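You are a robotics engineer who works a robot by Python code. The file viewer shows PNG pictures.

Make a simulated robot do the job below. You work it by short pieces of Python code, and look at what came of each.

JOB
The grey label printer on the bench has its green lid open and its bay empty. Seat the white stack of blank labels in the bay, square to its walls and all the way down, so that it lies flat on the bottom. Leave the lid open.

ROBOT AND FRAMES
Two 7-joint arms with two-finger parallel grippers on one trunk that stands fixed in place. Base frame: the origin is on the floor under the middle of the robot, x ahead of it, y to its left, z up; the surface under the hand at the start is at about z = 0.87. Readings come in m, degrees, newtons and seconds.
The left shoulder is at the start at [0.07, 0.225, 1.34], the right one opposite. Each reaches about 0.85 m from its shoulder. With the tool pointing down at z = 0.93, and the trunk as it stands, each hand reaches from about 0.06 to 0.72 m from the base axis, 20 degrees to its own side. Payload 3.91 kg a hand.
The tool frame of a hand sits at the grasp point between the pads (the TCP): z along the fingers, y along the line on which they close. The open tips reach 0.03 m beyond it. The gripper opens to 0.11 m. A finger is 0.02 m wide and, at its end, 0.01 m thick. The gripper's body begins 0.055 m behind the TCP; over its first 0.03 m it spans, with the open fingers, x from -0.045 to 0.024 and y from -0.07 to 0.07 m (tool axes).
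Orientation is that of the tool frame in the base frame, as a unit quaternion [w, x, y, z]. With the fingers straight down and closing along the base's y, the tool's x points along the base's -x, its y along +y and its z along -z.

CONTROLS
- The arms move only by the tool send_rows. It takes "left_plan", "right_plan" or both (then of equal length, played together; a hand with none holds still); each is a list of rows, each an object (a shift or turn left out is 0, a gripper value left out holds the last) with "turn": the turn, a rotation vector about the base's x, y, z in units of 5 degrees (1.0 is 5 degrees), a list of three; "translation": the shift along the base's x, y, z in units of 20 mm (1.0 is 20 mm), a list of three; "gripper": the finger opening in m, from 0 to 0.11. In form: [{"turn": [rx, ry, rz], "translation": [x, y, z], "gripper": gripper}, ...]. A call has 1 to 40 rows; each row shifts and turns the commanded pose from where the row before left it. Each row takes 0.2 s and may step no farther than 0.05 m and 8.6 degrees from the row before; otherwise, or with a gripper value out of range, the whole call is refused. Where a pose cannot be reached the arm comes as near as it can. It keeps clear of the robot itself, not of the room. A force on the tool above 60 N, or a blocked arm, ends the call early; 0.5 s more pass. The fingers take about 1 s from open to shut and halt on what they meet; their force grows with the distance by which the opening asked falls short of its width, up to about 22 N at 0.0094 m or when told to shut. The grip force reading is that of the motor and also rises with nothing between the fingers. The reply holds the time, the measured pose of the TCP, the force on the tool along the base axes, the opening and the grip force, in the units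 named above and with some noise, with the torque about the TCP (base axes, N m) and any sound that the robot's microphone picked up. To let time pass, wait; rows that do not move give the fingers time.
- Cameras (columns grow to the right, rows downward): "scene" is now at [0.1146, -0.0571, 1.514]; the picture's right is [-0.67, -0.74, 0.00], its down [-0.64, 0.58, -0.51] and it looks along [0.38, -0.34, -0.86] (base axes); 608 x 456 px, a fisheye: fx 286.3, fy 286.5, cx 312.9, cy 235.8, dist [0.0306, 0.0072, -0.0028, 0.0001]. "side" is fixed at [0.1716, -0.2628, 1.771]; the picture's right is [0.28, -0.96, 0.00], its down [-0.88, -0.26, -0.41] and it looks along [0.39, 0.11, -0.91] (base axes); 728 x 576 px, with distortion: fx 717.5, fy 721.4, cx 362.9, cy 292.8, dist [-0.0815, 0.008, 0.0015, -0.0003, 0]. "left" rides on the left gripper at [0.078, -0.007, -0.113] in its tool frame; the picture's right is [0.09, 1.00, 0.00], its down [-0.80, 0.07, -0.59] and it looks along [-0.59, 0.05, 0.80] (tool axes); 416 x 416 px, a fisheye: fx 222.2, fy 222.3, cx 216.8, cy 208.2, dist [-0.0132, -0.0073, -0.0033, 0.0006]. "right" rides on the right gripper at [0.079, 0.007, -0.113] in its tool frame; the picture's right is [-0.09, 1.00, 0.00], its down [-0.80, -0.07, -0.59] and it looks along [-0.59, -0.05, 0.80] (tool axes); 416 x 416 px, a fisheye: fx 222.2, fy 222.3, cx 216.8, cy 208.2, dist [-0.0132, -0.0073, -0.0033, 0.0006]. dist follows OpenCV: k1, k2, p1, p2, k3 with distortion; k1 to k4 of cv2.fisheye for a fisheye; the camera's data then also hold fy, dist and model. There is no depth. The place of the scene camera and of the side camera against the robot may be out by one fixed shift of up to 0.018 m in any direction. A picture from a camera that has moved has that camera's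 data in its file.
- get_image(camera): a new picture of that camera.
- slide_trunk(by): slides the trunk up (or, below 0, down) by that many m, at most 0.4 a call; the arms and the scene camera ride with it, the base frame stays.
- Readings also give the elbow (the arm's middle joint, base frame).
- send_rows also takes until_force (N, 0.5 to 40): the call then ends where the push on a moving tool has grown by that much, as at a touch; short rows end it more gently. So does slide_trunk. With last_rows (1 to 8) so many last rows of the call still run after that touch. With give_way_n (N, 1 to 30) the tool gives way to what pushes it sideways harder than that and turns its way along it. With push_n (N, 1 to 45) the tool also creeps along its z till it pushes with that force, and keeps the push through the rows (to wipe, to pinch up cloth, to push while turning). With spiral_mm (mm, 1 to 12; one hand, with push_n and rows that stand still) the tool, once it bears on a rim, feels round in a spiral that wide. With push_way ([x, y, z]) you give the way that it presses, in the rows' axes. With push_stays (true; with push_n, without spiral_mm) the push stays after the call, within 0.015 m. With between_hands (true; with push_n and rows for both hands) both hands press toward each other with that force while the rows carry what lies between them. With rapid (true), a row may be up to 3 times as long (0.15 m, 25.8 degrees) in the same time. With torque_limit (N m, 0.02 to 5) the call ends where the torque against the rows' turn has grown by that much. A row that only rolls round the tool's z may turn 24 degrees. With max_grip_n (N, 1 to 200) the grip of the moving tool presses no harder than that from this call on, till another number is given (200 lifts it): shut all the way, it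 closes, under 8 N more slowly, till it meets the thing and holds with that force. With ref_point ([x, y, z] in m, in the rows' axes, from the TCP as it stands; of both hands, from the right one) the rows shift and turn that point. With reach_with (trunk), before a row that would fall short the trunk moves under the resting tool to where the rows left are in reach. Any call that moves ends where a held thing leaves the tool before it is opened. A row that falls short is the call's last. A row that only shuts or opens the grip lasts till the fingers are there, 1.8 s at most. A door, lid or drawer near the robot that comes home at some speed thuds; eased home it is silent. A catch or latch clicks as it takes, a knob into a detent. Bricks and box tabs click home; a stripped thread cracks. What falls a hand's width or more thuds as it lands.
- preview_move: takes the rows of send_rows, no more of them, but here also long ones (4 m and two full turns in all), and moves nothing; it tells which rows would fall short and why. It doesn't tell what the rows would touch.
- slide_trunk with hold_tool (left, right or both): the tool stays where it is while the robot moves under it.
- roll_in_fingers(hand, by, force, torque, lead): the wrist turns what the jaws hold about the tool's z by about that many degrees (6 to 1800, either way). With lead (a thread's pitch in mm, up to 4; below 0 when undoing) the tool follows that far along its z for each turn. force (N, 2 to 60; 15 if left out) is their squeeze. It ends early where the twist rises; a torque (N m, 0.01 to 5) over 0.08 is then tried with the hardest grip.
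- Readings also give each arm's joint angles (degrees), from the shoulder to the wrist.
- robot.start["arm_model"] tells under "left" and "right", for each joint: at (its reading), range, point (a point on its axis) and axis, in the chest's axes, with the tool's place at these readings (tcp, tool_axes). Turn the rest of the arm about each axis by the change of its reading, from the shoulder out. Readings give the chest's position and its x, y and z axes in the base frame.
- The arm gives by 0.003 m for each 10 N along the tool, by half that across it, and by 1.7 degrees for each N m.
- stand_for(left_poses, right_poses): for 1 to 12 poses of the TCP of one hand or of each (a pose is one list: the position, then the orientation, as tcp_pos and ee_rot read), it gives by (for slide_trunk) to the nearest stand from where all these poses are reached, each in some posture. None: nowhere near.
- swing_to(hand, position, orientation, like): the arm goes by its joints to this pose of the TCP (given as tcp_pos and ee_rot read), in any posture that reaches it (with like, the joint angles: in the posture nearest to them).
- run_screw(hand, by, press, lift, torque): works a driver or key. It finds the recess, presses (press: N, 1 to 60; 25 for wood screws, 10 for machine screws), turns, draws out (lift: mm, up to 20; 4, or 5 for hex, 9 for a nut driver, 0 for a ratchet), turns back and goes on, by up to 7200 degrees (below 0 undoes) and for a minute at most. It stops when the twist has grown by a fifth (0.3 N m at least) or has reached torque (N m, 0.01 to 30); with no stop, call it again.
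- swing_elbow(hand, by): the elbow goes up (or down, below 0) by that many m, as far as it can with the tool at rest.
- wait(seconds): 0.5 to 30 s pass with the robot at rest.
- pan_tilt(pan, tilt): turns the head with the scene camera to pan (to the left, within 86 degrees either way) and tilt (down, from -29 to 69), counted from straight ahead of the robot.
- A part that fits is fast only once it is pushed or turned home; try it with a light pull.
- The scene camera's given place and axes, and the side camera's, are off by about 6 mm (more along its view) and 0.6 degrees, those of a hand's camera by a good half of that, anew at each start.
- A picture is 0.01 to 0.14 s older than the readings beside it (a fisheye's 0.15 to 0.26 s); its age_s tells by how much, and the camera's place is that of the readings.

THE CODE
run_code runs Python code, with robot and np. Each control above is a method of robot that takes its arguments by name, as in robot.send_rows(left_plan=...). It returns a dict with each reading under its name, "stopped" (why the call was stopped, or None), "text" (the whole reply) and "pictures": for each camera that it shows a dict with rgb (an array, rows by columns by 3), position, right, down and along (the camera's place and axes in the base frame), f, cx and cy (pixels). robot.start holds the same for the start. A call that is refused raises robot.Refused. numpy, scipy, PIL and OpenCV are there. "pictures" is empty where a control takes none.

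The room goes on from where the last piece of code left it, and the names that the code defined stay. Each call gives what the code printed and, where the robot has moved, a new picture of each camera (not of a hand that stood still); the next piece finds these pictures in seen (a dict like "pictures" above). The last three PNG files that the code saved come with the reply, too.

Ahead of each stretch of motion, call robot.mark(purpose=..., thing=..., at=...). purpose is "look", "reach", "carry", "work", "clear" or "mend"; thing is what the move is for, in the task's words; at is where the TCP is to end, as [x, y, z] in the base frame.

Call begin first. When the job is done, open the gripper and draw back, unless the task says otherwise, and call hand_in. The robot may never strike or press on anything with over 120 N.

Request:
begin()

```text
The code runs in /workdir/runs/start0.
t: 0.0
left_tcp_pos: [0.4906, -0.0348, 1.1714]
left_ee_rot: [-0.001, -0.001, 1.0, 0.001]
left_contact_force: [-0.5, -0.6, -1.2]
left_wrist_torque: [0.0, 0.01, -0.02]
left_gripper_width: 0.11
left_finger_force: 0.1
left_joint angles: [137.6, -6.3, -135.3, 89.5, -38.1, 47.5, -171.2]
left_elbow: [0.2792, 0.1792, 1.548]
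right_tcp_pos: [0.3871, -0.4778, 1.1522]
right_ee_rot: [-0.001, 0.0, 1.0, 0.001]
right_contact_force: [-0.8, -0.4, 0.6]
right_wrist_torque: [0.0, -0.01, 0.0]
right_gripper_width: 0.11
right_finger_force: 0.1
right_joint angles: [-4.5, 126.6, -10.5, 108.6, -62.5, 29.4, 114.0]
right_elbow: [0.1019, -0.4659, 1.5132]
trunk travel left (down, up): [-0.835, 0.105]
chest position: [0.0044, -0.0027, 1.339]
chest axes: [[1.0, 0.0, -0.0036], [0.0, 1.0, 0.0023], [0.0036, -0.0023, 1.0]]
head pan, tilt: [-42.1, 59.1]
at 0 s; pictures: scene, right, left, side
```

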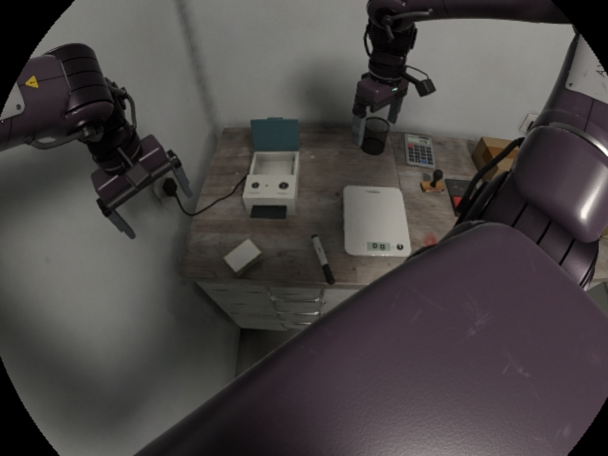

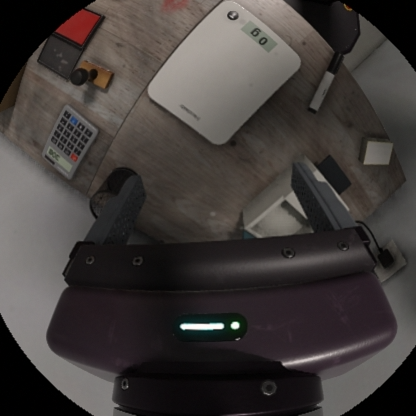

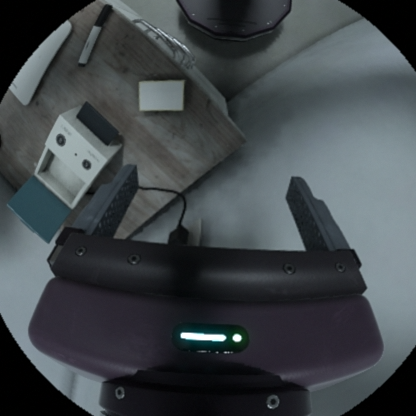

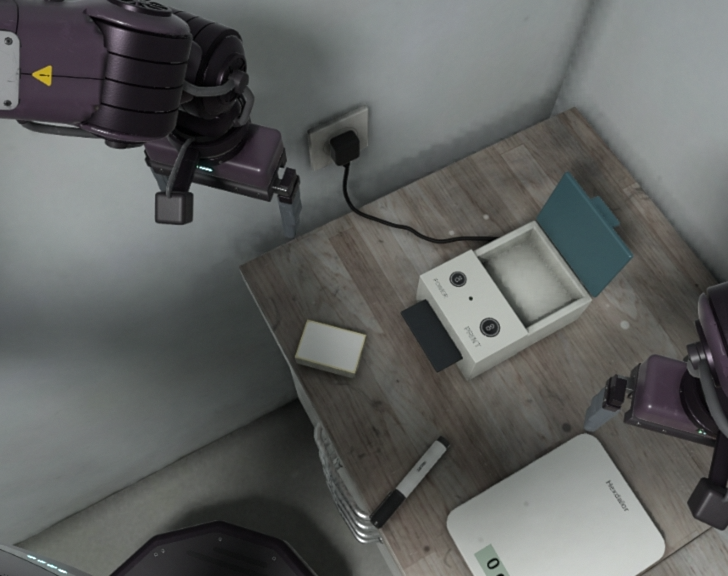

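```python
import cv2, json
from PIL import Image
S=robot.start
print(S.keys())
for k,v in S['pictures'].items():
    print(k,{a:b for a,b in v.items() if a!='rgb'})
print(S['arm_model'])
def crop(rgb,x0,y0,x1,y1,s,name):
    im=cv2.resize(rgb[y0:y1,x0:x1],None,fx=s,fy=s,interpolation=cv2.INTER_CUBIC)
    Image.fromarray(im).save(name)
P=S['pictures']
crop(P['side']['rgb'],390,160,650,390,4,'a.png')
crop(P['side']['rgb'],280,300,390,400,8,'b.png')
crop(P['scene']['rgb'],200,105,330,285,6,'c.png')
```

```text
dict_keys(['stopped', 'text', 't', 'left_tcp_pos', 'left_ee_rot', 'left_contact_force', 'left_wrist_torque', 'left_gripper_width', 'left_finger_force', 'left_joint angles', 'left_elbow', 'right_tcp_pos', 'right_ee_rot', 'right_contact_force', 'right_wrist_torque', 'right_gripper_width', 'right_finger_force', 'right_joint angles', 'right_elbow', 'trunk travel left (down, up)', 'chest position', 'chest axes', 'head pan, tilt', 'pictures', 'arm_model'])
scene {'position': array([ 0.1146, -0.0571,  1.514 ]), 'right': array([-6.709e-01, -7.415e-01,  7.000e-04]), 'down': array([-0.6383,  0.5771, -0.5094]), 'along': array([ 0.3773, -0.3422, -0.8605]), 'f': 286.3, 'cx': 312.9, 'cy': 235.8, 'fy': 286.5, 'dist': array([ 0.0306,  0.0072, -0.0028,  0.0001]), 'model': 'fisheye', 'age_s': 0.207}
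right {'position': array([ 0.3089, -0.4695,  1.2654]), 'right': array([9.040e-02, 9.959e-01, 5.000e-04]), 'down': array([ 0.8011, -0.073 ,  0.594 ]), 'along': array([ 0.5916, -0.0534, -0.8045]), 'f': 222.2, 'cx': 216.8, 'cy': 208.2, 'fy': 222.3, 'dist': array([-0.0132, -0.0073, -0.0033,  0.0006]), 'model': 'fisheye', 'age_s': 0.234}
left {'position': array([ 0.411 , -0.0417,  1.2845]), 'right': array([-0.0888,  0.996 ,  0.002 ]), 'down': array([0.8022, 0.0703, 0.593 ]), 'along': array([ 0.5904,  0.0543, -0.8053]), 'f': 222.2, 'cx': 216.8, 'cy': 208.2, 'fy': 222.3, 'dist': array([-0.0132, -0.0073, -0.0033,  0.0006]), 'model': 'fisheye', 'age_s': 0.171}
side {'position': array([ 0.1716, -0.2628,  1.771 ]), 'right': array([ 0.28, -0.96,  0.  ]), 'down': array([-0.8769, -0.2557, -0.4071]), 'along': array([ 0.3908,  0.114 , -0.9134]), 'f': 717.5, 'cx': 362.9, 'cy': 292.8, 'fy': 721.4, 'dist': array([-0.0815,  0.008 ,  0.0015, -0.0003,  0.    ]), 'model': 'radial', 'age_s': 0.03}
{'left': {'at': [137.6, -6.26, -135.34, 89.47, -38.13, 47.52, -171.2], 'range': [[-66.0, 170.0], [-23.0, 147.0], [-147.0, 147.0], [2.0, 144.0], [-84.0, 84.0], [-115.0, 115.0], [-172.0, 172.0]], 'point': [[0.0652, 0.1581, 0.0001], [0.0652, 0.2281, -0.0001], [0.1253, 0.2184, 0.0662], [0.275, 0.1819, 0.2103], [0.4256, -0.0199, 0.0752], [0.4805, -0.0286, 0.0249], [0.4808, -0.0288, -0.0301]], 'axis': [[0.0, -1.0, 0.0023], [-0.7409, 0.0015, 0.6716], [-0.6676, 0.1074, -0.7367], [0.5729, 0.706, -0.4163], [-0.6632, 0.1008, -0.7416], [0.1532, 0.9882, -0.0026], [-0.0057, 0.0036, 1.0]], 'slides': [False, False, False, False, False, False, False], 'tcp': [0.4816, -0.0293, -0.1651], 'tool_axes': [[-1.0, 0.0002, -0.0057], [0.0002, 1.0, -0.0036], [0.0057, -0.0036, -1.0]]}, 'right': {'at': [-4.47, 126.62, -10.49, 108.63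, -62.51, 29.39, 114.02], 'range': [[-66.0, 170.0], [-23.0, 147.0], [-147.0, 147.0], [2.0, 144.0], [-84.0, 84.0], [-115.0, 115.0], [-172.0, 172.0]], 'point': [[0.0652, -0.1519, 0.0008], [0.0652, -0.2219, 0.0009], [0.0692, -0.2941, 0.0546], [0.0979, -0.4645, 0.1756], [0.3628, -0.4369, 0.0721], [0.3782, -0.4708, 0.007], [0.3785, -0.471, -0.048]], 'axis': [[0.0, -1.0, 0.0023], [-0.9972, 0.0002, 0.0744], [0.0444, -0.8013, 0.5966], [0.2402, 0.5883, 0.7722], [0.3518, -0.7941, 0.4956], [0.9135, 0.4069, 0.0037], [0.0057, -0.0036, -1.0]], 'slides': [False, False, False, False, False, False, False], 'tcp': [0.3792, -0.4714, -0.183], 'tool_axes': [[-1.0, 0.0001, -0.0057], [0.0001, 1.0, -0.0036], [0.0057, -0.0036, -1.0]]}}
at 0 s; pictures: a.png, b.png, c.png
```

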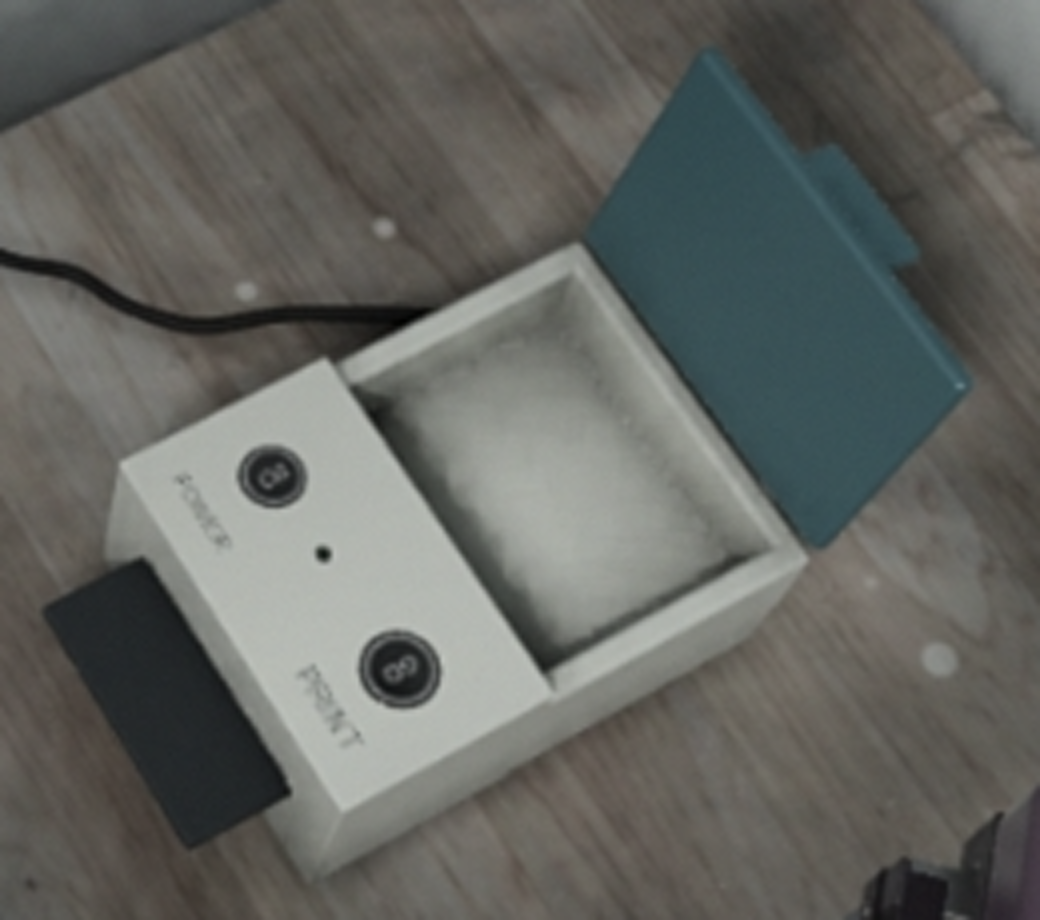

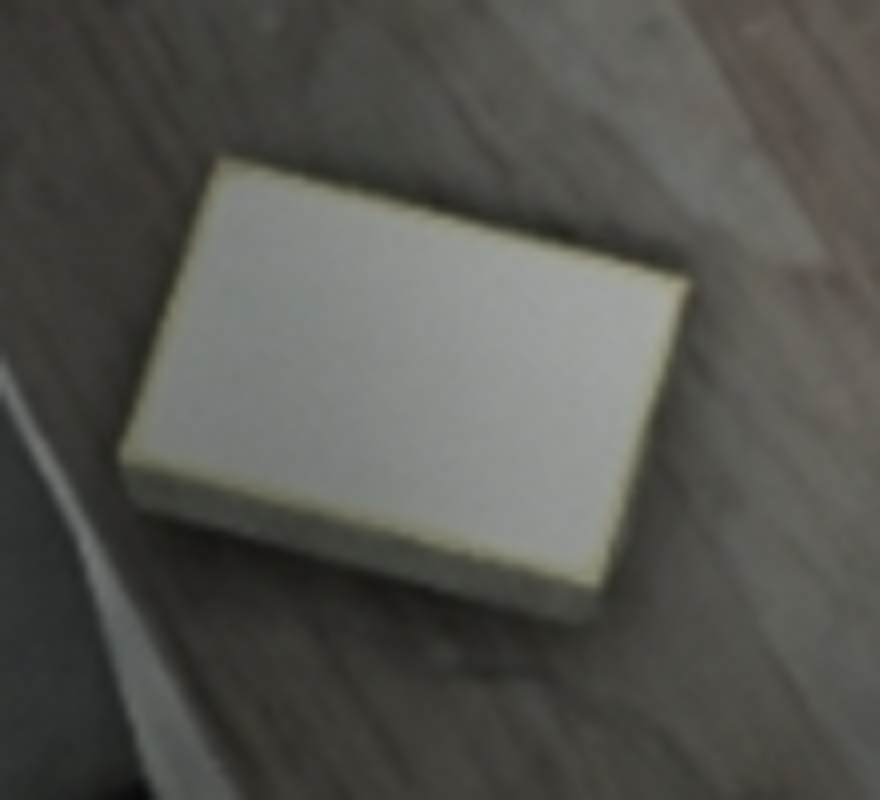

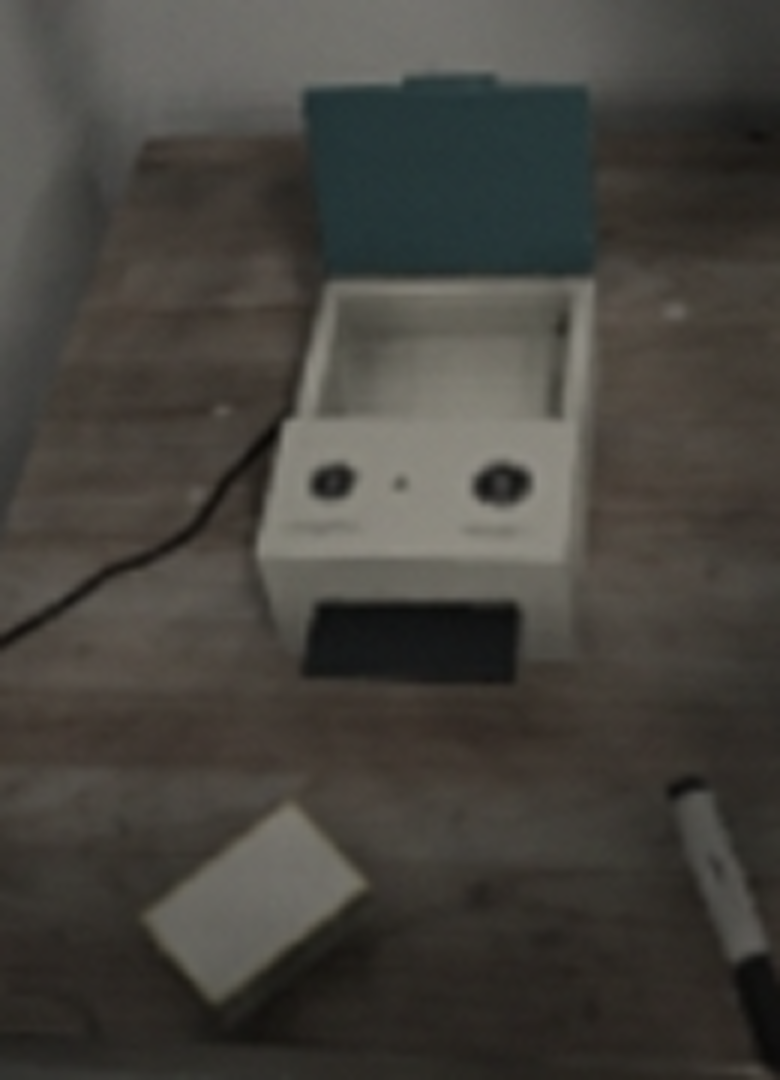

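```python
def avg(cam,n=6):
    ims=[]
    for i in range(n):
        r=robot.get_image(camera=cam)
        p=r['pictures'][cam]; ims.append(p['rgb'].astype(float))
    p=dict(p); p['rgb']=np.mean(ims,0)
    return p
A0={c:avg(c) for c in ['scene','side','left','right']}
def crop(rgb,x0,y0,x1,y1,s,name,gain=None):
    im=cv2.resize(rgb[y0:y1,x0:x1].astype(np.float32),None,fx=s,fy=s,interpolation=cv2.INTER_CUBIC)
    if gain is None: gain=250/np.percentile(im,99.5)
    Image.fromarray(np.clip(im*gain,0,255).astype(np.uint8)).save(name)
crop(A0['left']['rgb'],0,90,140,250,6,'a.png')
crop(A0['left']['rgb'],125,65,200,125,12,'b.png')
crop(A0['right']['rgb'],235,125,405,250,6,'c.png')
```

```text
at 0 s; pictures: a.png, b.png, c.png
```

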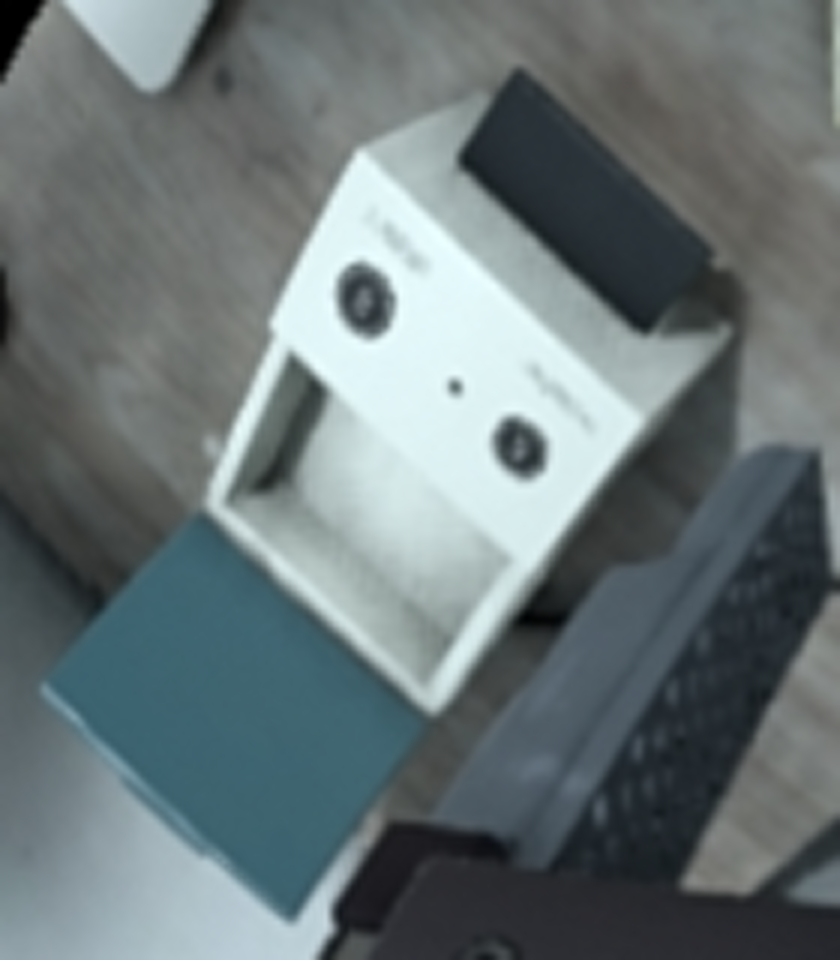

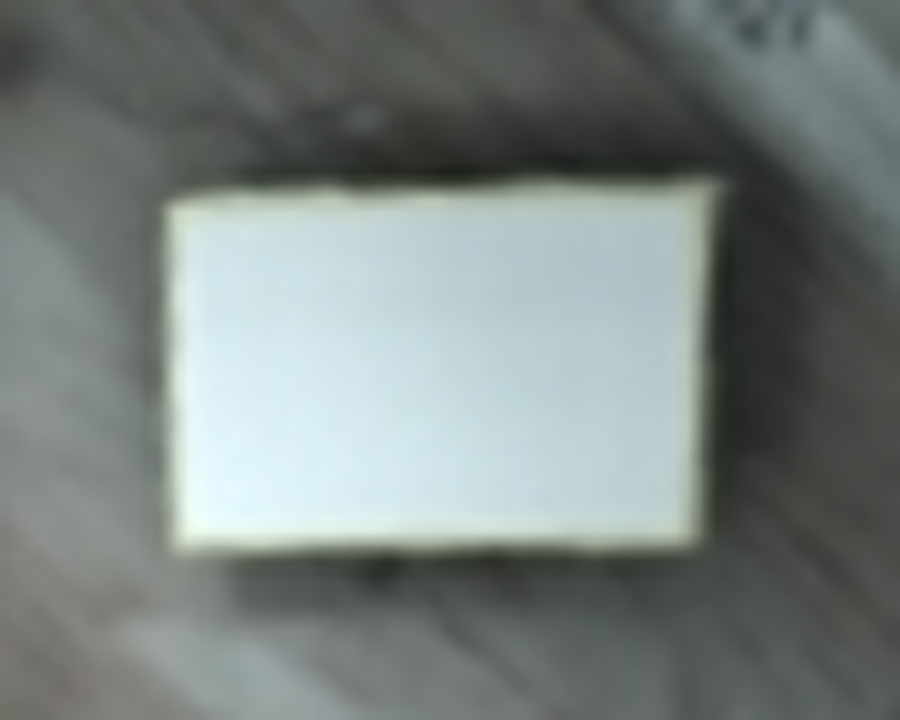

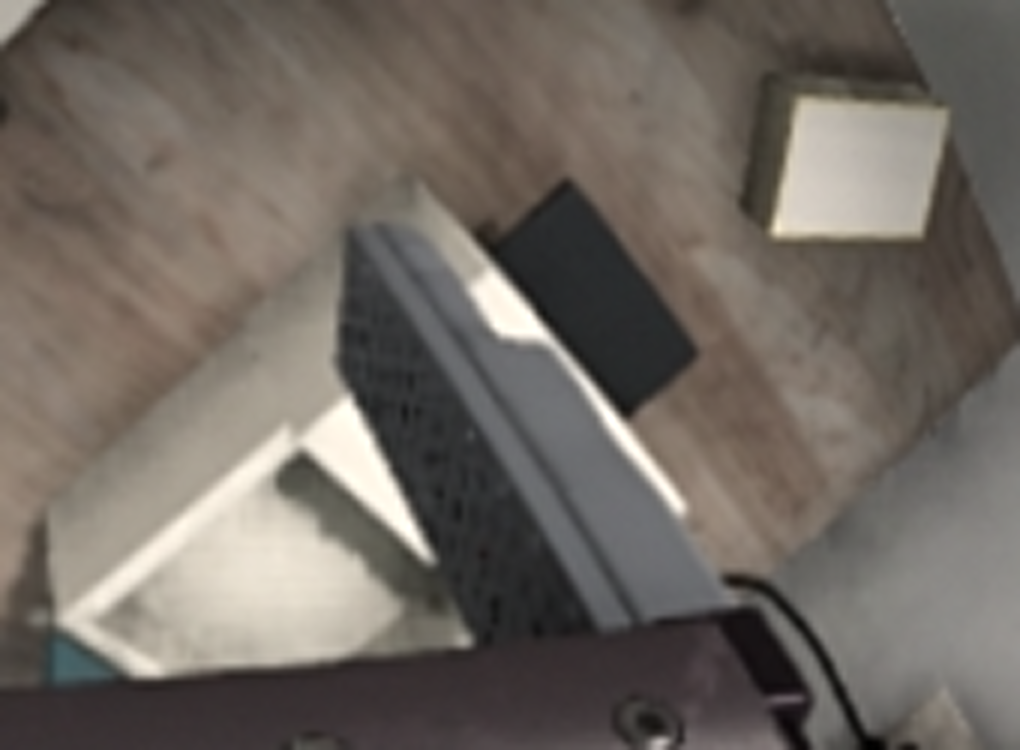

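```python
from scipy.spatial.transform import Rotation as Rot
from scipy.optimize import least_squares
def Km(p): return np.array([[p['f'],0,p['cx']],[0,p['fy'],p['cy']],[0,0,1.]])
def Rm(p): return np.array([p['right'],p['down'],p['along']]).T
def ray(p,uv):
    uv=np.array(uv,float).reshape(-1,1,2)
    if p['model']=='fisheye': n=cv2.fisheye.undistortPoints(uv,Km(p),np.array(p['dist']))
    else: n=cv2.undistortPoints(uv,Km(p),np.array(p['dist']))
    d=Rm(p)@np.array([n[0,0,0],n[0,0,1],1]); return d/np.linalg.norm(d)
def proj(p,X):
    X=np.array(X,float).reshape(-1,3); Xc=(X-p['position'])@Rm(p)
    if p['model']=='fisheye':
        r=np.hypot(Xc[:,0],Xc[:,1]); th=np.arctan2(r,Xc[:,2]); k=p['dist']
        td=th*(1+k[0]*th**2+k[1]*th**4+k[2]*th**6+k[3]*th**8)
        return np.c_[p['cx']+p['f']*td*Xc[:,0]/r,p['cy']+p['fy']*td*Xc[:,1]/r]
    uv,_=cv2.projectPoints(Xc.reshape(-1,1,3),np.zeros(3),np.zeros(3),Km(p),np.array(p['dist']))
    return uv.reshape(-1,2)
def onz(p,uv,z):
    d=ray(p,uv); return p['position']+d*(z-p['position'][2])/d[2]
def tri(obs):
    A=np.zeros((3,3));b=np.zeros(3)
    for p,uv in obs:
        d=ray(p,uv); M=np.eye(3)-np.outer(d,d); A+=M; b+=M@p['position']
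    X=np.linalg.solve(A,b)
    return X,[np.round(proj(p,X)[0]-uv,1) for p,uv in obs]
def un(x0,y0,s): return lambda X,Y: np.array([x0+(X+.5)/s-.5,y0+(Y+.5)/s-.5])
sP=un(390,160,4); sS=un(280,300,8); sc=un(200,105,6); lP=un(0,90,6); lS=un(125,65,12); rr=un(235,125,6)
O={
's_fl':dict(side=sS(220,156),scene=sc(141,918),left=lS(703,553),right=rr(925,241)),
's_fr':dict(side=sS(692,280),scene=sc(291,799),left=lS(170,555),right=rr(769,239)),
's_nr':dict(side=sS(603,590),scene=sc(371,885),left=lS(163,198),right=rr(793,92)),
's_nl':dict(side=sS(119,460),scene=sc(217,1008),left=lS(720,180),right=rr(950,105)),
'p_frontL':dict(side=sP(121,464),scene=sc(257,556),left=lP(643,418),right=rr(688,512)),
'p_frontR':dict(side=sP(343,811),scene=sc(567,560),left=lP(361,149)),
'p_midL':dict(side=sP(327,358),scene=sc(284,421)),
'p_midR':dict(side=sP(553,692),scene=sc(579,423),left=lP(272,323),right=rr(289,424)),
'p_backL':dict(side=sP(579,243),scene=sc(326,281),left=lP(433,716)),
'p_backR':dict(side=sP(808,558),scene=sc(594,279),left=lP(206,504),right=rr(54,622)),
'b_backL':dict(side=sP(573,273),scene=sc(338,296),left=lP(426,686)),
'b_backR':dict(side=sP(774,548),scene=sc(572,293),left=lP(227,501),right=rr(90,625)),
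'power':dict(side=sP(272,476),scene=sc(333,481),left=lP(519,447)),
'print':dict(side=sP(400,669),scene=sc(502,484),left=lP(366,300)),
'led':dict(side=sP(323,554),scene=sc(401,484),left=lP(455,386)),
'lidL':dict(side=sP(709,47),scene=sc(304,91),left=lP(291,921)),
'lidR':dict(side=sP(970,384),scene=sc(589,87),left=lP(42,688)),
'trayL':dict(side=sP(44,609),scene=sc(303,675),left=lP(714,254),right=rr(698,353)),
'trayR':dict(side=sP(192,848),scene=sc(516,682),left=lP(521,67),right=rr(568,178)),
'footR':dict(side=sP(312,880),left=lP(484,92),right=rr(417,178)),
}
T={}
for k,o in O.items():
    X,e=tri([(A0[c],uv) for c,uv in o.items()]); T[k]=X
    print(k,X.round(4),e)
```

```text
s_fl [ 0.4905 -0.094   0.8961] [array([ 0.5, -0.7]), array([-1.1, -0.2]), array([-0.8, -0.3]), array([-0.1, -1.2])]
s_fr [ 0.4918 -0.1752  0.8961] [array([ 1.1, -0.9]), array([-0.6,  0.3]), array([-0.5, -0.1]), array([ 0.1, -0.8])]
s_nr [ 0.4366 -0.1763  0.8953] [array([1., 0.]), array([-0.7,  0.4]), array([-0.5,  0.2]), array([ 0.1, -0.5])]
s_nl [ 0.4354 -0.095   0.8948] [array([0.7, 0.2]), array([-1.1,  0.3]), array([-1.1,  0.4]), array([ 0.1, -0.9])]
p_frontL [ 0.5666 -0.2233  0.9509] [array([ 0.4, -0.8]), array([-0.3,  0.2]), array([-0.6,  0.3]), array([ 0.1, -0.9])]
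p_frontR [ 0.4753 -0.3176  0.948 ] [array([ 1.5, -0.6]), array([-0.8,  1. ]), array([-0.9, -0.3])]
p_midL [ 0.62   -0.2768  0.9537] [array([-0.4, -0.8]), array([0.4, 0.1])]
p_midR [ 0.5299 -0.3717  0.9465] [array([1.2, 0.4]), array([-0.3,  1.6]), array([-0.7, -0.3]), array([0., 2.])]
p_backL [ 0.6945 -0.3489  0.9407] [array([-0.1, -1.6]), array([0.3, 0.8]), array([-0.5,  0.1])]
p_backR [ 0.6035 -0.4428  0.9392] [array([ 1.3, -1.6]), array([-0.3,  1.5]), array([-0.9,  0. ]), array([0.1, 0.4])]
b_backL [ 0.683  -0.3488  0.9387] [array([-0.5, -1.1]), array([0.6, 0.6]), array([-0.3,  0.5])]
b_backR [ 0.6043 -0.4308  0.9384] [array([ 0.5, -1.8]), array([0.1, 1.2]), array([-0.9,  0.6]), array([ 0.1, -0.6])]
power [ 0.5756 -0.2703  0.9517] [array([ 0.5, -0.8]), array([-0.3,  0.9]), array([-0.8,  0.1])]
print [ 0.5245 -0.3236  0.9497] [array([ 0.9, -1. ]), array([-0.4,  1. ]), array([-0.9, -0. ])]
led [ 0.5549 -0.2919  0.9502] [array([ 0.6, -0.9]), array([-0.3,  0.8]), array([-0.7, -0.1])]
lidL [ 0.7101 -0.3648  1.0408] [array([ 0.1, -1.2]), array([0.2, 0.8]), array([-0.5,  0.4])]
lidR [ 0.619  -0.4581  1.04  ] [array([ 1. , -1.5]), array([-0.1,  1.3]), array([-0.8,  0.3])]
trayL [ 0.5268 -0.2108  0.9151] [array([ 0.6, -0.7]), array([-0.7,  0.5]), array([-0.9,  0. ]), array([-0. , -0.6])]
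trayR [ 0.4623 -0.2759  0.914 ] [array([ 0.5, -0.5]), array([-0.9,  0.7]), array([-1.1, -0.1]), array([-0.3, -0.4])]
footR [ 0.4756 -0.314   0.8781] [array([-1.2, -1.6]), array([-0.6,  0.4]), array([-0.5, -1.2])]
at 0 s; pictures: none, as the robot has not moved
```

```python
crop(A0['right']['rgb'],55,150,165,290,7,'a.png',gain=2.2)
crop(A0['right']['rgb'],280,145,390,285,7,'b.png',gain=2.2)
crop(A0['scene']['rgb'],80,120,205,250,8,'c.png',gain=2.2)
```

```text
at 0 s; pictures: a.png, b.png, c.png
```

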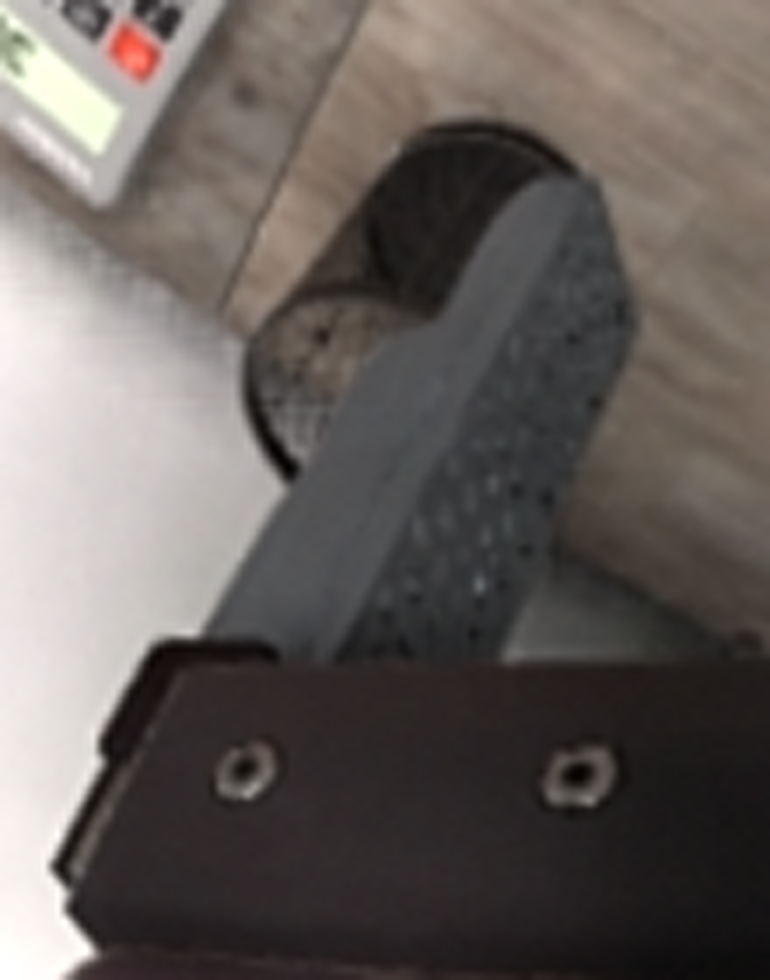

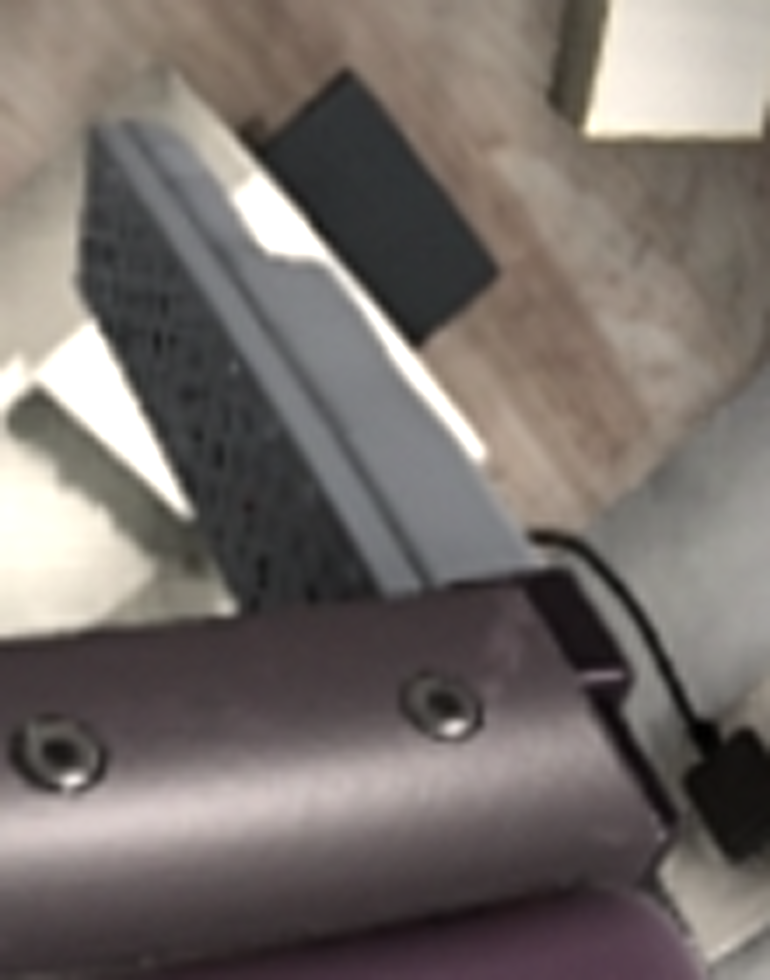

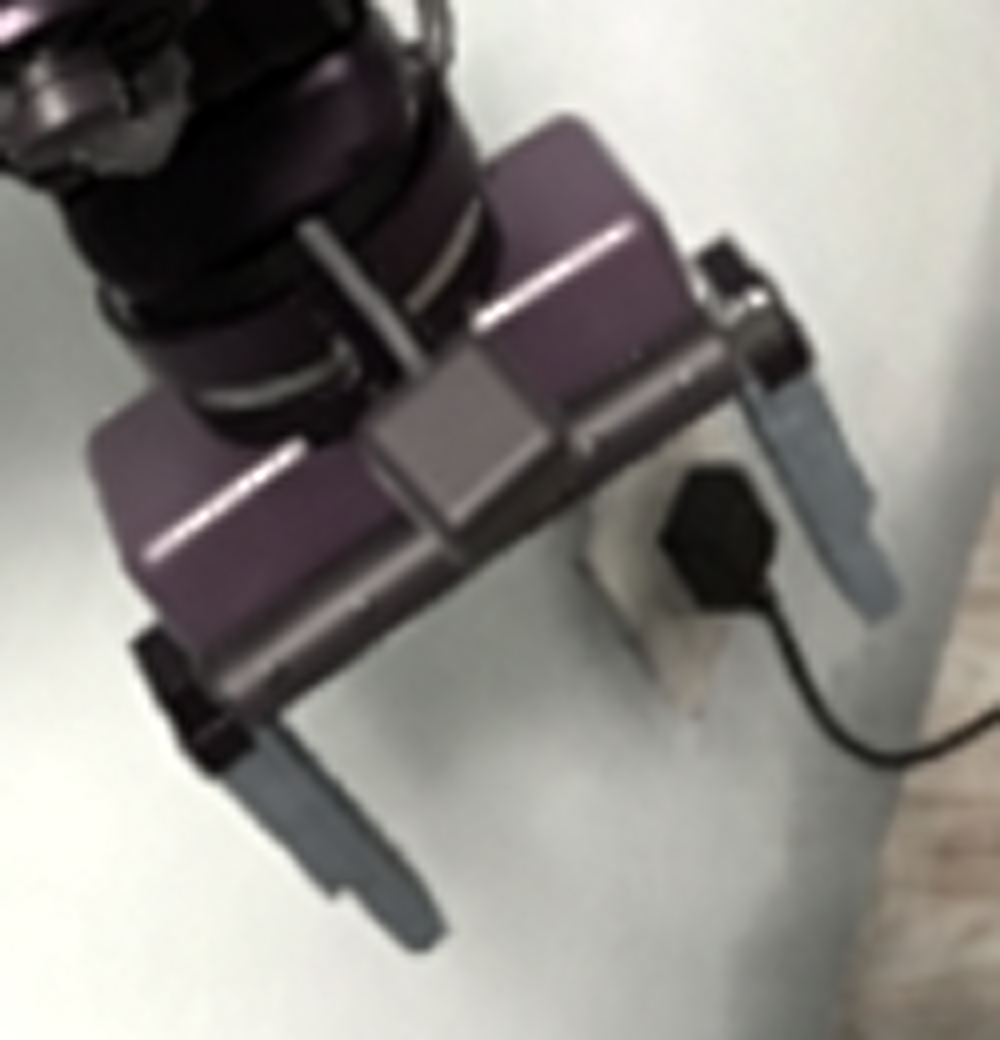

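```python
crop(A0['side']['rgb'],135,100,315,250,6,'a.png',gain=2.0)
crop(A0['side']['rgb'],575,320,728,530,5,'b.png',gain=2.0)
crop(A0['side']['rgb'],465,210,605,345,7,'c.png')
```

```text
at 0 s; pictures: a.png, b.png, c.png
```

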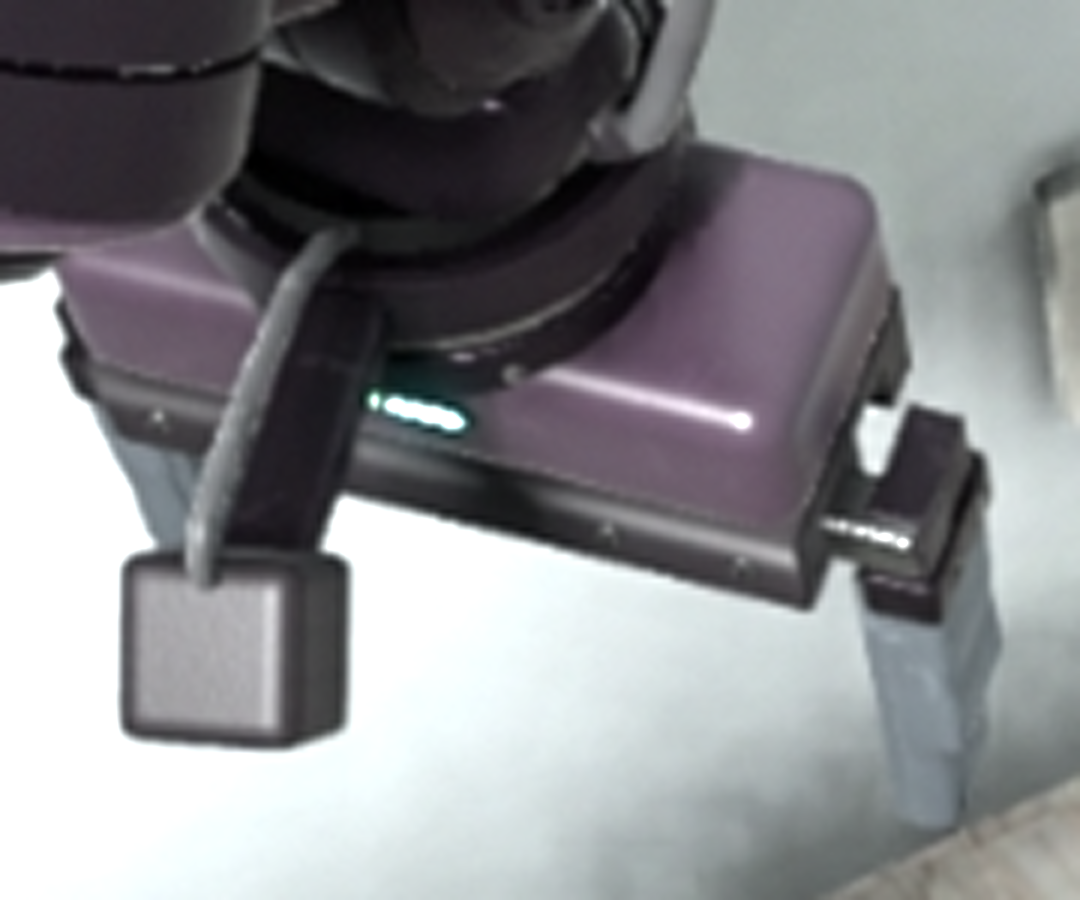

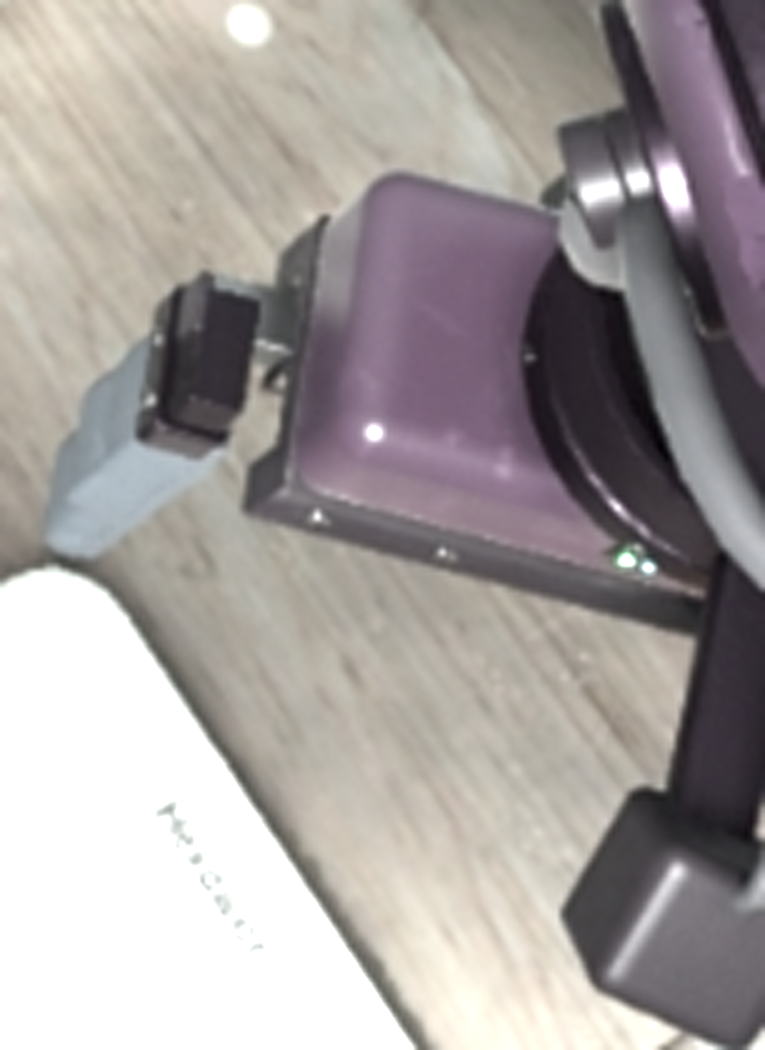

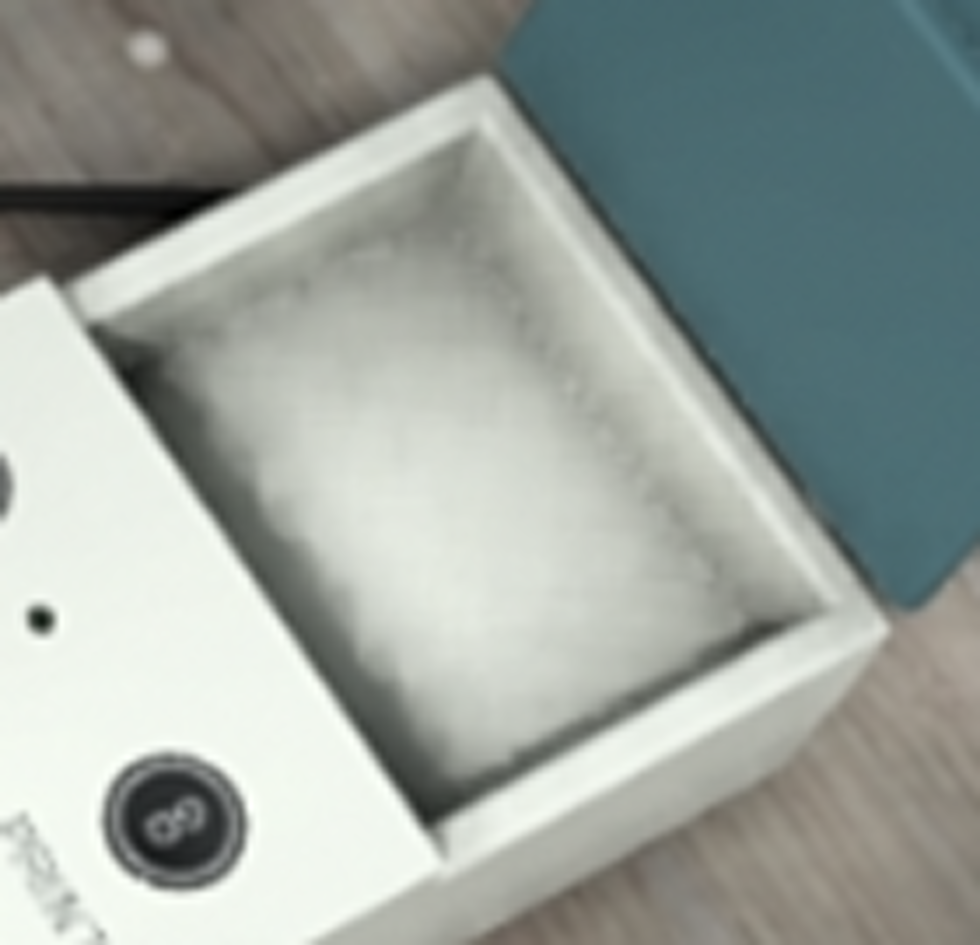

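```python
def q2R(q): return Rot.from_quat([q[1],q[2],q[3],q[0]])
def toolcam(p,pos,q):
    R=q2R(q).as_matrix(); t=dict(p)
    t['position']=R.T@(p['position']-np.array(pos))
    for k in ['right','down','along']: t[k]=R.T@p[k]
    return t
tc=toolcam(A0['right'],S['right_tcp_pos'],S['right_ee_rot']); print(tc['position'])
def onx(p,uv,x):
    d=ray(p,uv); return p['position']+d*(x-p['position'][0])/d[0]
fa=un(55,150,7); fb=un(280,145,7)
for nm,uv in dict(tipin=fa(595,180),tipout=fa(535,182),mid=fa(490,235),step0=fa(437,322),step1=fa(385,337),o2=fa(300,480),o3=fa(205,635),in3=fa(335,658)).items(): print('A',nm,onx(tc,uv,.01).round(4))
for nm,uv in dict(tipin=fb(93,125),tipout=fb(160,122),mid=fb(205,170),step0=fb(265,255),step1=fb(325,265),o2=fb(400,365),o3=fb(535,565),in3=fb(385,592)).items(): print('B',nm,onx(tc,uv,.01).round(4))
print(onx(tc,fa(638,325),-.01),onx(tc,fb(77,285),-.01))
# bay depth
sB=un(465,210,7)
def vert(p,uv,xy):
    d=ray(p,uv); t=np.dot(np.array(xy)-p['position'][:2],d[:2])/np.dot(d[:2],d[:2]); return p['position']+t*d
top=onz(A0['side'],sB(482,122),.939); print(top, vert(A0['side'],sB(442,215),top[:2]))
top=onz(A0['side'],sB(833,610),.939); print(top, vert(A0['side'],sB(755,635),top[:2]))
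top=onz(A0['left'],lP(227,501),.939); print(top, vert(A0['left'],lP(280,485),top[:2]))
# stack thickness
top=onz(A0['side'],sS(603,590),.8955); print(top, vert(A0['side'],sS(598,628),top[:2]))
top=onz(A0['side'],sS(119,460),.8955); print(top, vert(A0['side'],sS(130,510),top[:2]))
top=onz(A0['right'],rr(769,239),.8955); print(top, vert(A0['right'],rr(742,208),top[:2]))
top=onz(A0['right'],rr(793,92),.8955); print(top, vert(A0['right'],rr(764,72),top[:2]))
for uv in [(240,265),(570,108),(380,540)]: print('bench',onz(A0['side'],uv,.872))
print(tri([(A0['side'],np.array([345,147.])),(A0['scene'],np.array([169.5,186.5]))]))
```

```text
[ 0.07842623  0.00852623 -0.11302655]
A tipin [ 0.01   -0.0556  0.0277]
A tipout [ 0.01   -0.0634  0.0291]
A mid [ 0.01   -0.0647  0.018 ]
A step0 [ 0.01   -0.0643  0.0017]
A step1 [ 0.01   -0.0696 -0.    ]
A o2 [ 0.01   -0.069  -0.0217]
A o3 [ 0.01   -0.0695 -0.0406]
A in3 [ 0.01   -0.0555 -0.0433]
B tipin [0.01   0.0573 0.0285]
B tipout [0.01   0.0649 0.0287]
B mid [0.01   0.0659 0.0175]
B step0 [0.01   0.0657 0.0007]
B step1 [ 0.01    0.0709 -0.0015]
B o2 [ 0.01    0.0711 -0.0177]
B o3 [ 0.01    0.071  -0.0428]
B in3 [ 0.01    0.0578 -0.0436]
[-0.01       -0.05668837  0.02991847] [-0.01        0.05746591  0.02948588]
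[ 0.68282365 -0.35019188  0.939     ] [ 0.68280782 -0.35028443  0.90184939]
[ 0.60137643 -0.4309179   0.939     ] [ 0.60453792 -0.42233858  0.91503521]
[ 0.60232398 -0.42610731  0.939     ] [ 0.61086837 -0.42161218  0.91086373]
[ 0.4361826  -0.17504987  0.8955    ] [ 0.43585896 -0.1740858   0.87548299]
[ 0.43514685 -0.09419004  0.8955    ] [ 0.43494398 -0.09387379  0.87063689]
[ 0.49390381 -0.17460404  0.8955    ] [ 0.49218356 -0.17353872  0.87337605]
[ 0.43763525 -0.17668652  0.8955    ] [ 0.43754714 -0.17664782  0.87615317]
bench [0.54880403 0.02636966 0.872     ]
bench [ 0.95143976 -0.37458095  0.872     ]
bench [ 0.25228328 -0.26062557  0.872     ]
(array([ 0.69039469, -0.08715717,  1.00429213]), [array([-0.2, -0.3]), array([0.2, 0. ])])
at 0 s; pictures: none, as the robot has not moved
```

```python
def row(d,turn=(0,0,0),g=None):
    r={'translation':[float(x)/.02 for x in d],'turn':[float(x)/5 for x in turn]}
    if g is not None: r['gripper']=float(g)
    return r
r0=np.array(S['right_tcp_pos']); l0=np.array(S['left_tcp_pos'])
pre=np.array([.4636,-.135,.97]); gr=np.array([.4636,-.135,.912]); ab=np.array([.609,-.357,1.02]); inb=np.array([.609,-.357,.942])
rp=[row(pre-r0),row(gr-pre),row([0,0,.10]),row(ab-gr-[0,0,.10],(0,0,-44)),row(inb-ab)]
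r=robot.preview_move(right_plan=rp); print(r)
for d in [(-.12,.08,.04),(-.08,.06,.10),(-.1,.1,0)]:
    r=robot.preview_move(right_plan=rp,left_plan=[row(d)]+[row((0,0,0))]*4); print(d,r['text'])
```

```text
{'stopped': None, 'text': 'right hand would fall short: row 1, 2, 3, 4, 5 (row 1: joint 1, 2 at its end (1 is at the shoulder); short by 0.063 m and 0.0 degrees; another posture of the arm reaches the last pose; with reach_with the robot looks for a place from which the rows are in reach)', 'right hand would fall short': 'row 1, 2, 3, 4, 5 (row 1: joint 1, 2 at its end (1 is at the shoulder); short by 0.063 m and 0.0 degrees; another posture of the arm reaches the last pose; with reach_with the robot looks for a place from which the rows are in reach)', 'pictures': {}}
(-0.12, 0.08, 0.04) right hand would fall short: row 1, 2, 3, 4, 5 (row 1: joint 1, 2 at its end (1 is at the shoulder); short by 0.063 m and 0.0 degrees; another posture of the arm reaches the last pose; with reach_with the robot looks for a place from which the rows are in reach)
(-0.08, 0.06, 0.1) right hand would fall short: row 1, 2, 3, 4, 5 (row 1: joint 1, 2 at its end (1 is at the shoulder); short by 0.063 m and 0.0 degrees; another posture of the arm reaches the last pose; with reach_with the robot looks for a place from which the rows are in reach)
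(-0.1, 0.1, 0) right hand would fall short: row 1, 2, 3, 4, 5 (row 1: joint 1, 2 at its end (1 is at the shoulder); short by 0.063 m and 0.0 degrees; another posture of the arm reaches the last pose; with reach_with the robot looks for a place from which the rows are in reach)
at 0 s; pictures: scene, side
```

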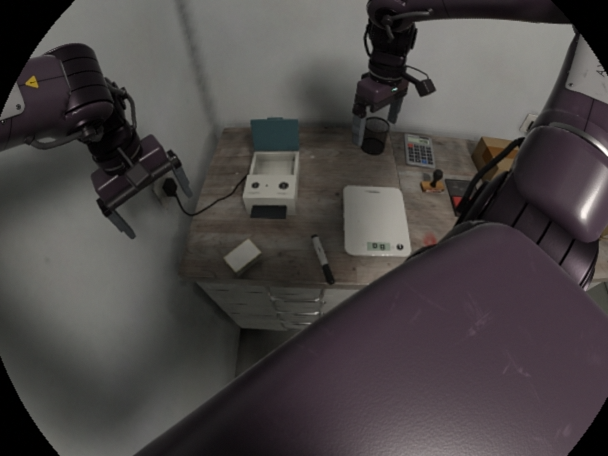

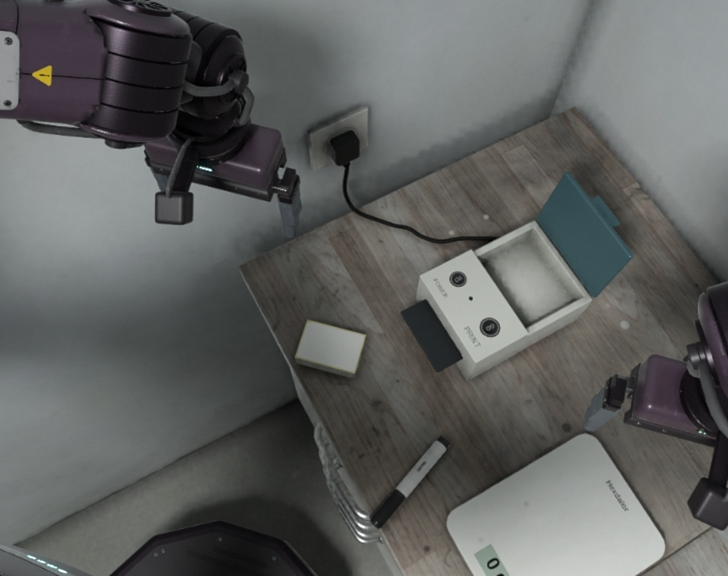

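```python
AM=S['arm_model']; C0=np.array(S['chest position']); CA=np.array(S['chest axes']).T
def fk(hand,q,chest=None):
    if chest is None: chest=C0
    m=AM[hand]; R=np.eye(3); t=np.zeros(3); pts=[]
    for i in range(7):
        p=np.array(m['point'][i]); a=np.array(m['axis'][i]); a=a/np.linalg.norm(a)
        pts.append(R@p+t)
        Ri=Rot.from_rotvec(a*np.radians(q[i]-m['at'][i])).as_matrix()
        t=R@(p-Ri@p)+t; R=R@Ri
    tcp=R@np.array(m['tcp'])+t; Rt=R@np.array(m['tool_axes']).T
    return CA@tcp+chest, CA@Rt, np.array(pts)@CA.T+chest
Rd=np.diag([-1.,1,-1])
def Ryaw(y): return Rot.from_euler('z',y,degrees=True).as_matrix()@Rd
def R2q(R):
    x,y,z,w=Rot.from_matrix(R).as_quat(); return [float(w),float(x),float(y),float(z)]
def ik(hand,pos,R,q0,chest=None,w=1e-5):
    rg=np.array(AM[hand]['range'])
    def f(q):
        p,Rt,_=fk(hand,q,chest)
        return np.r_[p-pos,.2*Rot.from_matrix(Rt@R.T).as_rotvec(),w*(q-q0)]
    s=least_squares(f,np.clip(q0,rg[:,0]+.1,rg[:,1]-.1),bounds=(rg[:,0],rg[:,1]))
    return s.x,np.linalg.norm(s.fun[:6])
print(fk('right',S['right_joint angles'])); print(fk('left',S['left_joint angles']))
rng=np.random.default_rng(0)
rg=np.array(AM['right']['range'])
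for nm,pos,yaw in [('grasp',gr,0),('bay',inb,-44)]:
    sols=[]
    for i in range(25):
        q,e=ik('right',pos,Ryaw(yaw),rng.uniform(rg[:,0],rg[:,1]))
        if e<.001: sols.append(q)
    sols.sort(key=lambda q:q[0])
    for q in sols: print(nm,q.round(0),fk('right',q)[2][3].round(3))
print(robot.stand_for(right_poses=[list(pre)+R2q(Ryaw(0)),list(gr)+R2q(Ryaw(0)),list(ab)+R2q(Ryaw(-44)),list(inb)+R2q(Ryaw(-44))])['text'])
print(robot.stand_for(left_poses=[list(pre)+R2q(Ryaw(0)),list(gr)+R2q(Ryaw(0)),list(ab)+R2q(Ryaw(-44)),list(inb)+R2q(Ryaw(-44))])['text'])
```

```text
(array([ 0.38291806, -0.47376878,  1.15334478]), array([[-1.00002107e+00,  1.87135241e-04,  1.81065828e-03],
       [ 2.14365620e-04,  1.00000873e+00, -8.67258324e-04],
       [-1.81047071e-03, -8.67467438e-04, -1.00002983e+00]]), array([[ 0.06960288, -0.15460184,  1.33921591],
       [ 0.06960321, -0.22460207,  1.33915491],
       [ 0.07382257, -0.29694431,  1.39264708],
       [ 0.10301575, -0.46766738,  1.51307447],
       [ 0.36752078, -0.43994882,  1.40859586],
       [ 0.38265703, -0.47368802,  1.3433499 ],
       [ 0.38274311, -0.47373771,  1.2883483 ]]))
(array([ 0.48500376, -0.03206828,  1.17191621]), array([[-1.00001925,  0.00177477,  0.00194237],
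       [ 0.00180094,  1.00000664, -0.00135865],
       [-0.00194408, -0.00135632, -1.00002904]]), array([[ 0.06960036,  0.15539977,  1.33922891],
       [ 0.06959964,  0.22540023,  1.33918991],
       [ 0.12993367,  0.21548528,  1.40524614],
       [ 0.28012711,  0.17849934,  1.54871003],
       [ 0.42993781, -0.02312284,  1.41246684],
       [ 0.48461774, -0.03179411,  1.36192183],
       [ 0.48471106, -0.03187082,  1.30692028]]))
grasp [  10.    6.  -26.   95.   40. -105.  -14.] [ 0.14  -0.245  1.047]
grasp [  11.    6.  -27.   94.   43. -105.  -15.] [ 0.142 -0.246  1.048]
grasp [ 59.  32. -76.  86. -84. -26. 139.] [ 0.298 -0.367  1.205]
grasp [ 69.  33. -91.  88. -76. -17. 143.] [ 0.315 -0.37   1.245]
grasp [ 103.   16. -143.   95.  -40.    9.  166.] [ 0.357 -0.298  1.389]
grasp [ 104.   15. -145.   95.  -38.   10.  168.] [ 0.358 -0.291  1.394]
bay [ 36.   8.  12.  60.  -4. -97.  33.] [ 0.259 -0.272  1.111]
bay [ 36.   8.   9.  60.   9. -97.  23.] [ 0.26  -0.27   1.111]
bay [ 40.  11.  18.  52. -46. -95.  69.] [ 0.274 -0.288  1.128]
bay [ 42.  12.  18.  49. -53. -94.  75.] [ 0.279 -0.293  1.134]
bay [ 57.  24. -16.  29. -81. -63. 112.] [ 0.311 -0.343  1.204]
bay [ 66.  28. -51.  28. -82. -33. 124.] [ 0.323 -0.352  1.24 ]
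bay [ 74.  30. -81.  32. -78.  -8. 134.] [ 0.33  -0.357  1.266]
bay [ 77.  30. -94.  35. -75.   2. 140.] [ 0.332 -0.358  1.279]
bay [  80.   30. -101.   37.  -73.    8.  143.] [ 0.334 -0.359  1.288]
bay [  87.   29. -124.   45.  -62.   22.  155.] [ 0.338 -0.358  1.316]
bay [ 88.  -2. 127.  45.  61.  24. -96.] [ 0.37  -0.232  1.319]
bay [  93.   28. -138.   50.  -52.   30.  165.] [ 0.342 -0.352  1.337]
bay [  96.   26. -146.   52.  -45.   34.  172.] [ 0.344 -0.347  1.349]
bay [  96.    2.  147.   54.   41.   36. -115.] [ 0.369 -0.247  1.355]
by: -0.2
by: None
at 0 s; pictures: scene, side
```

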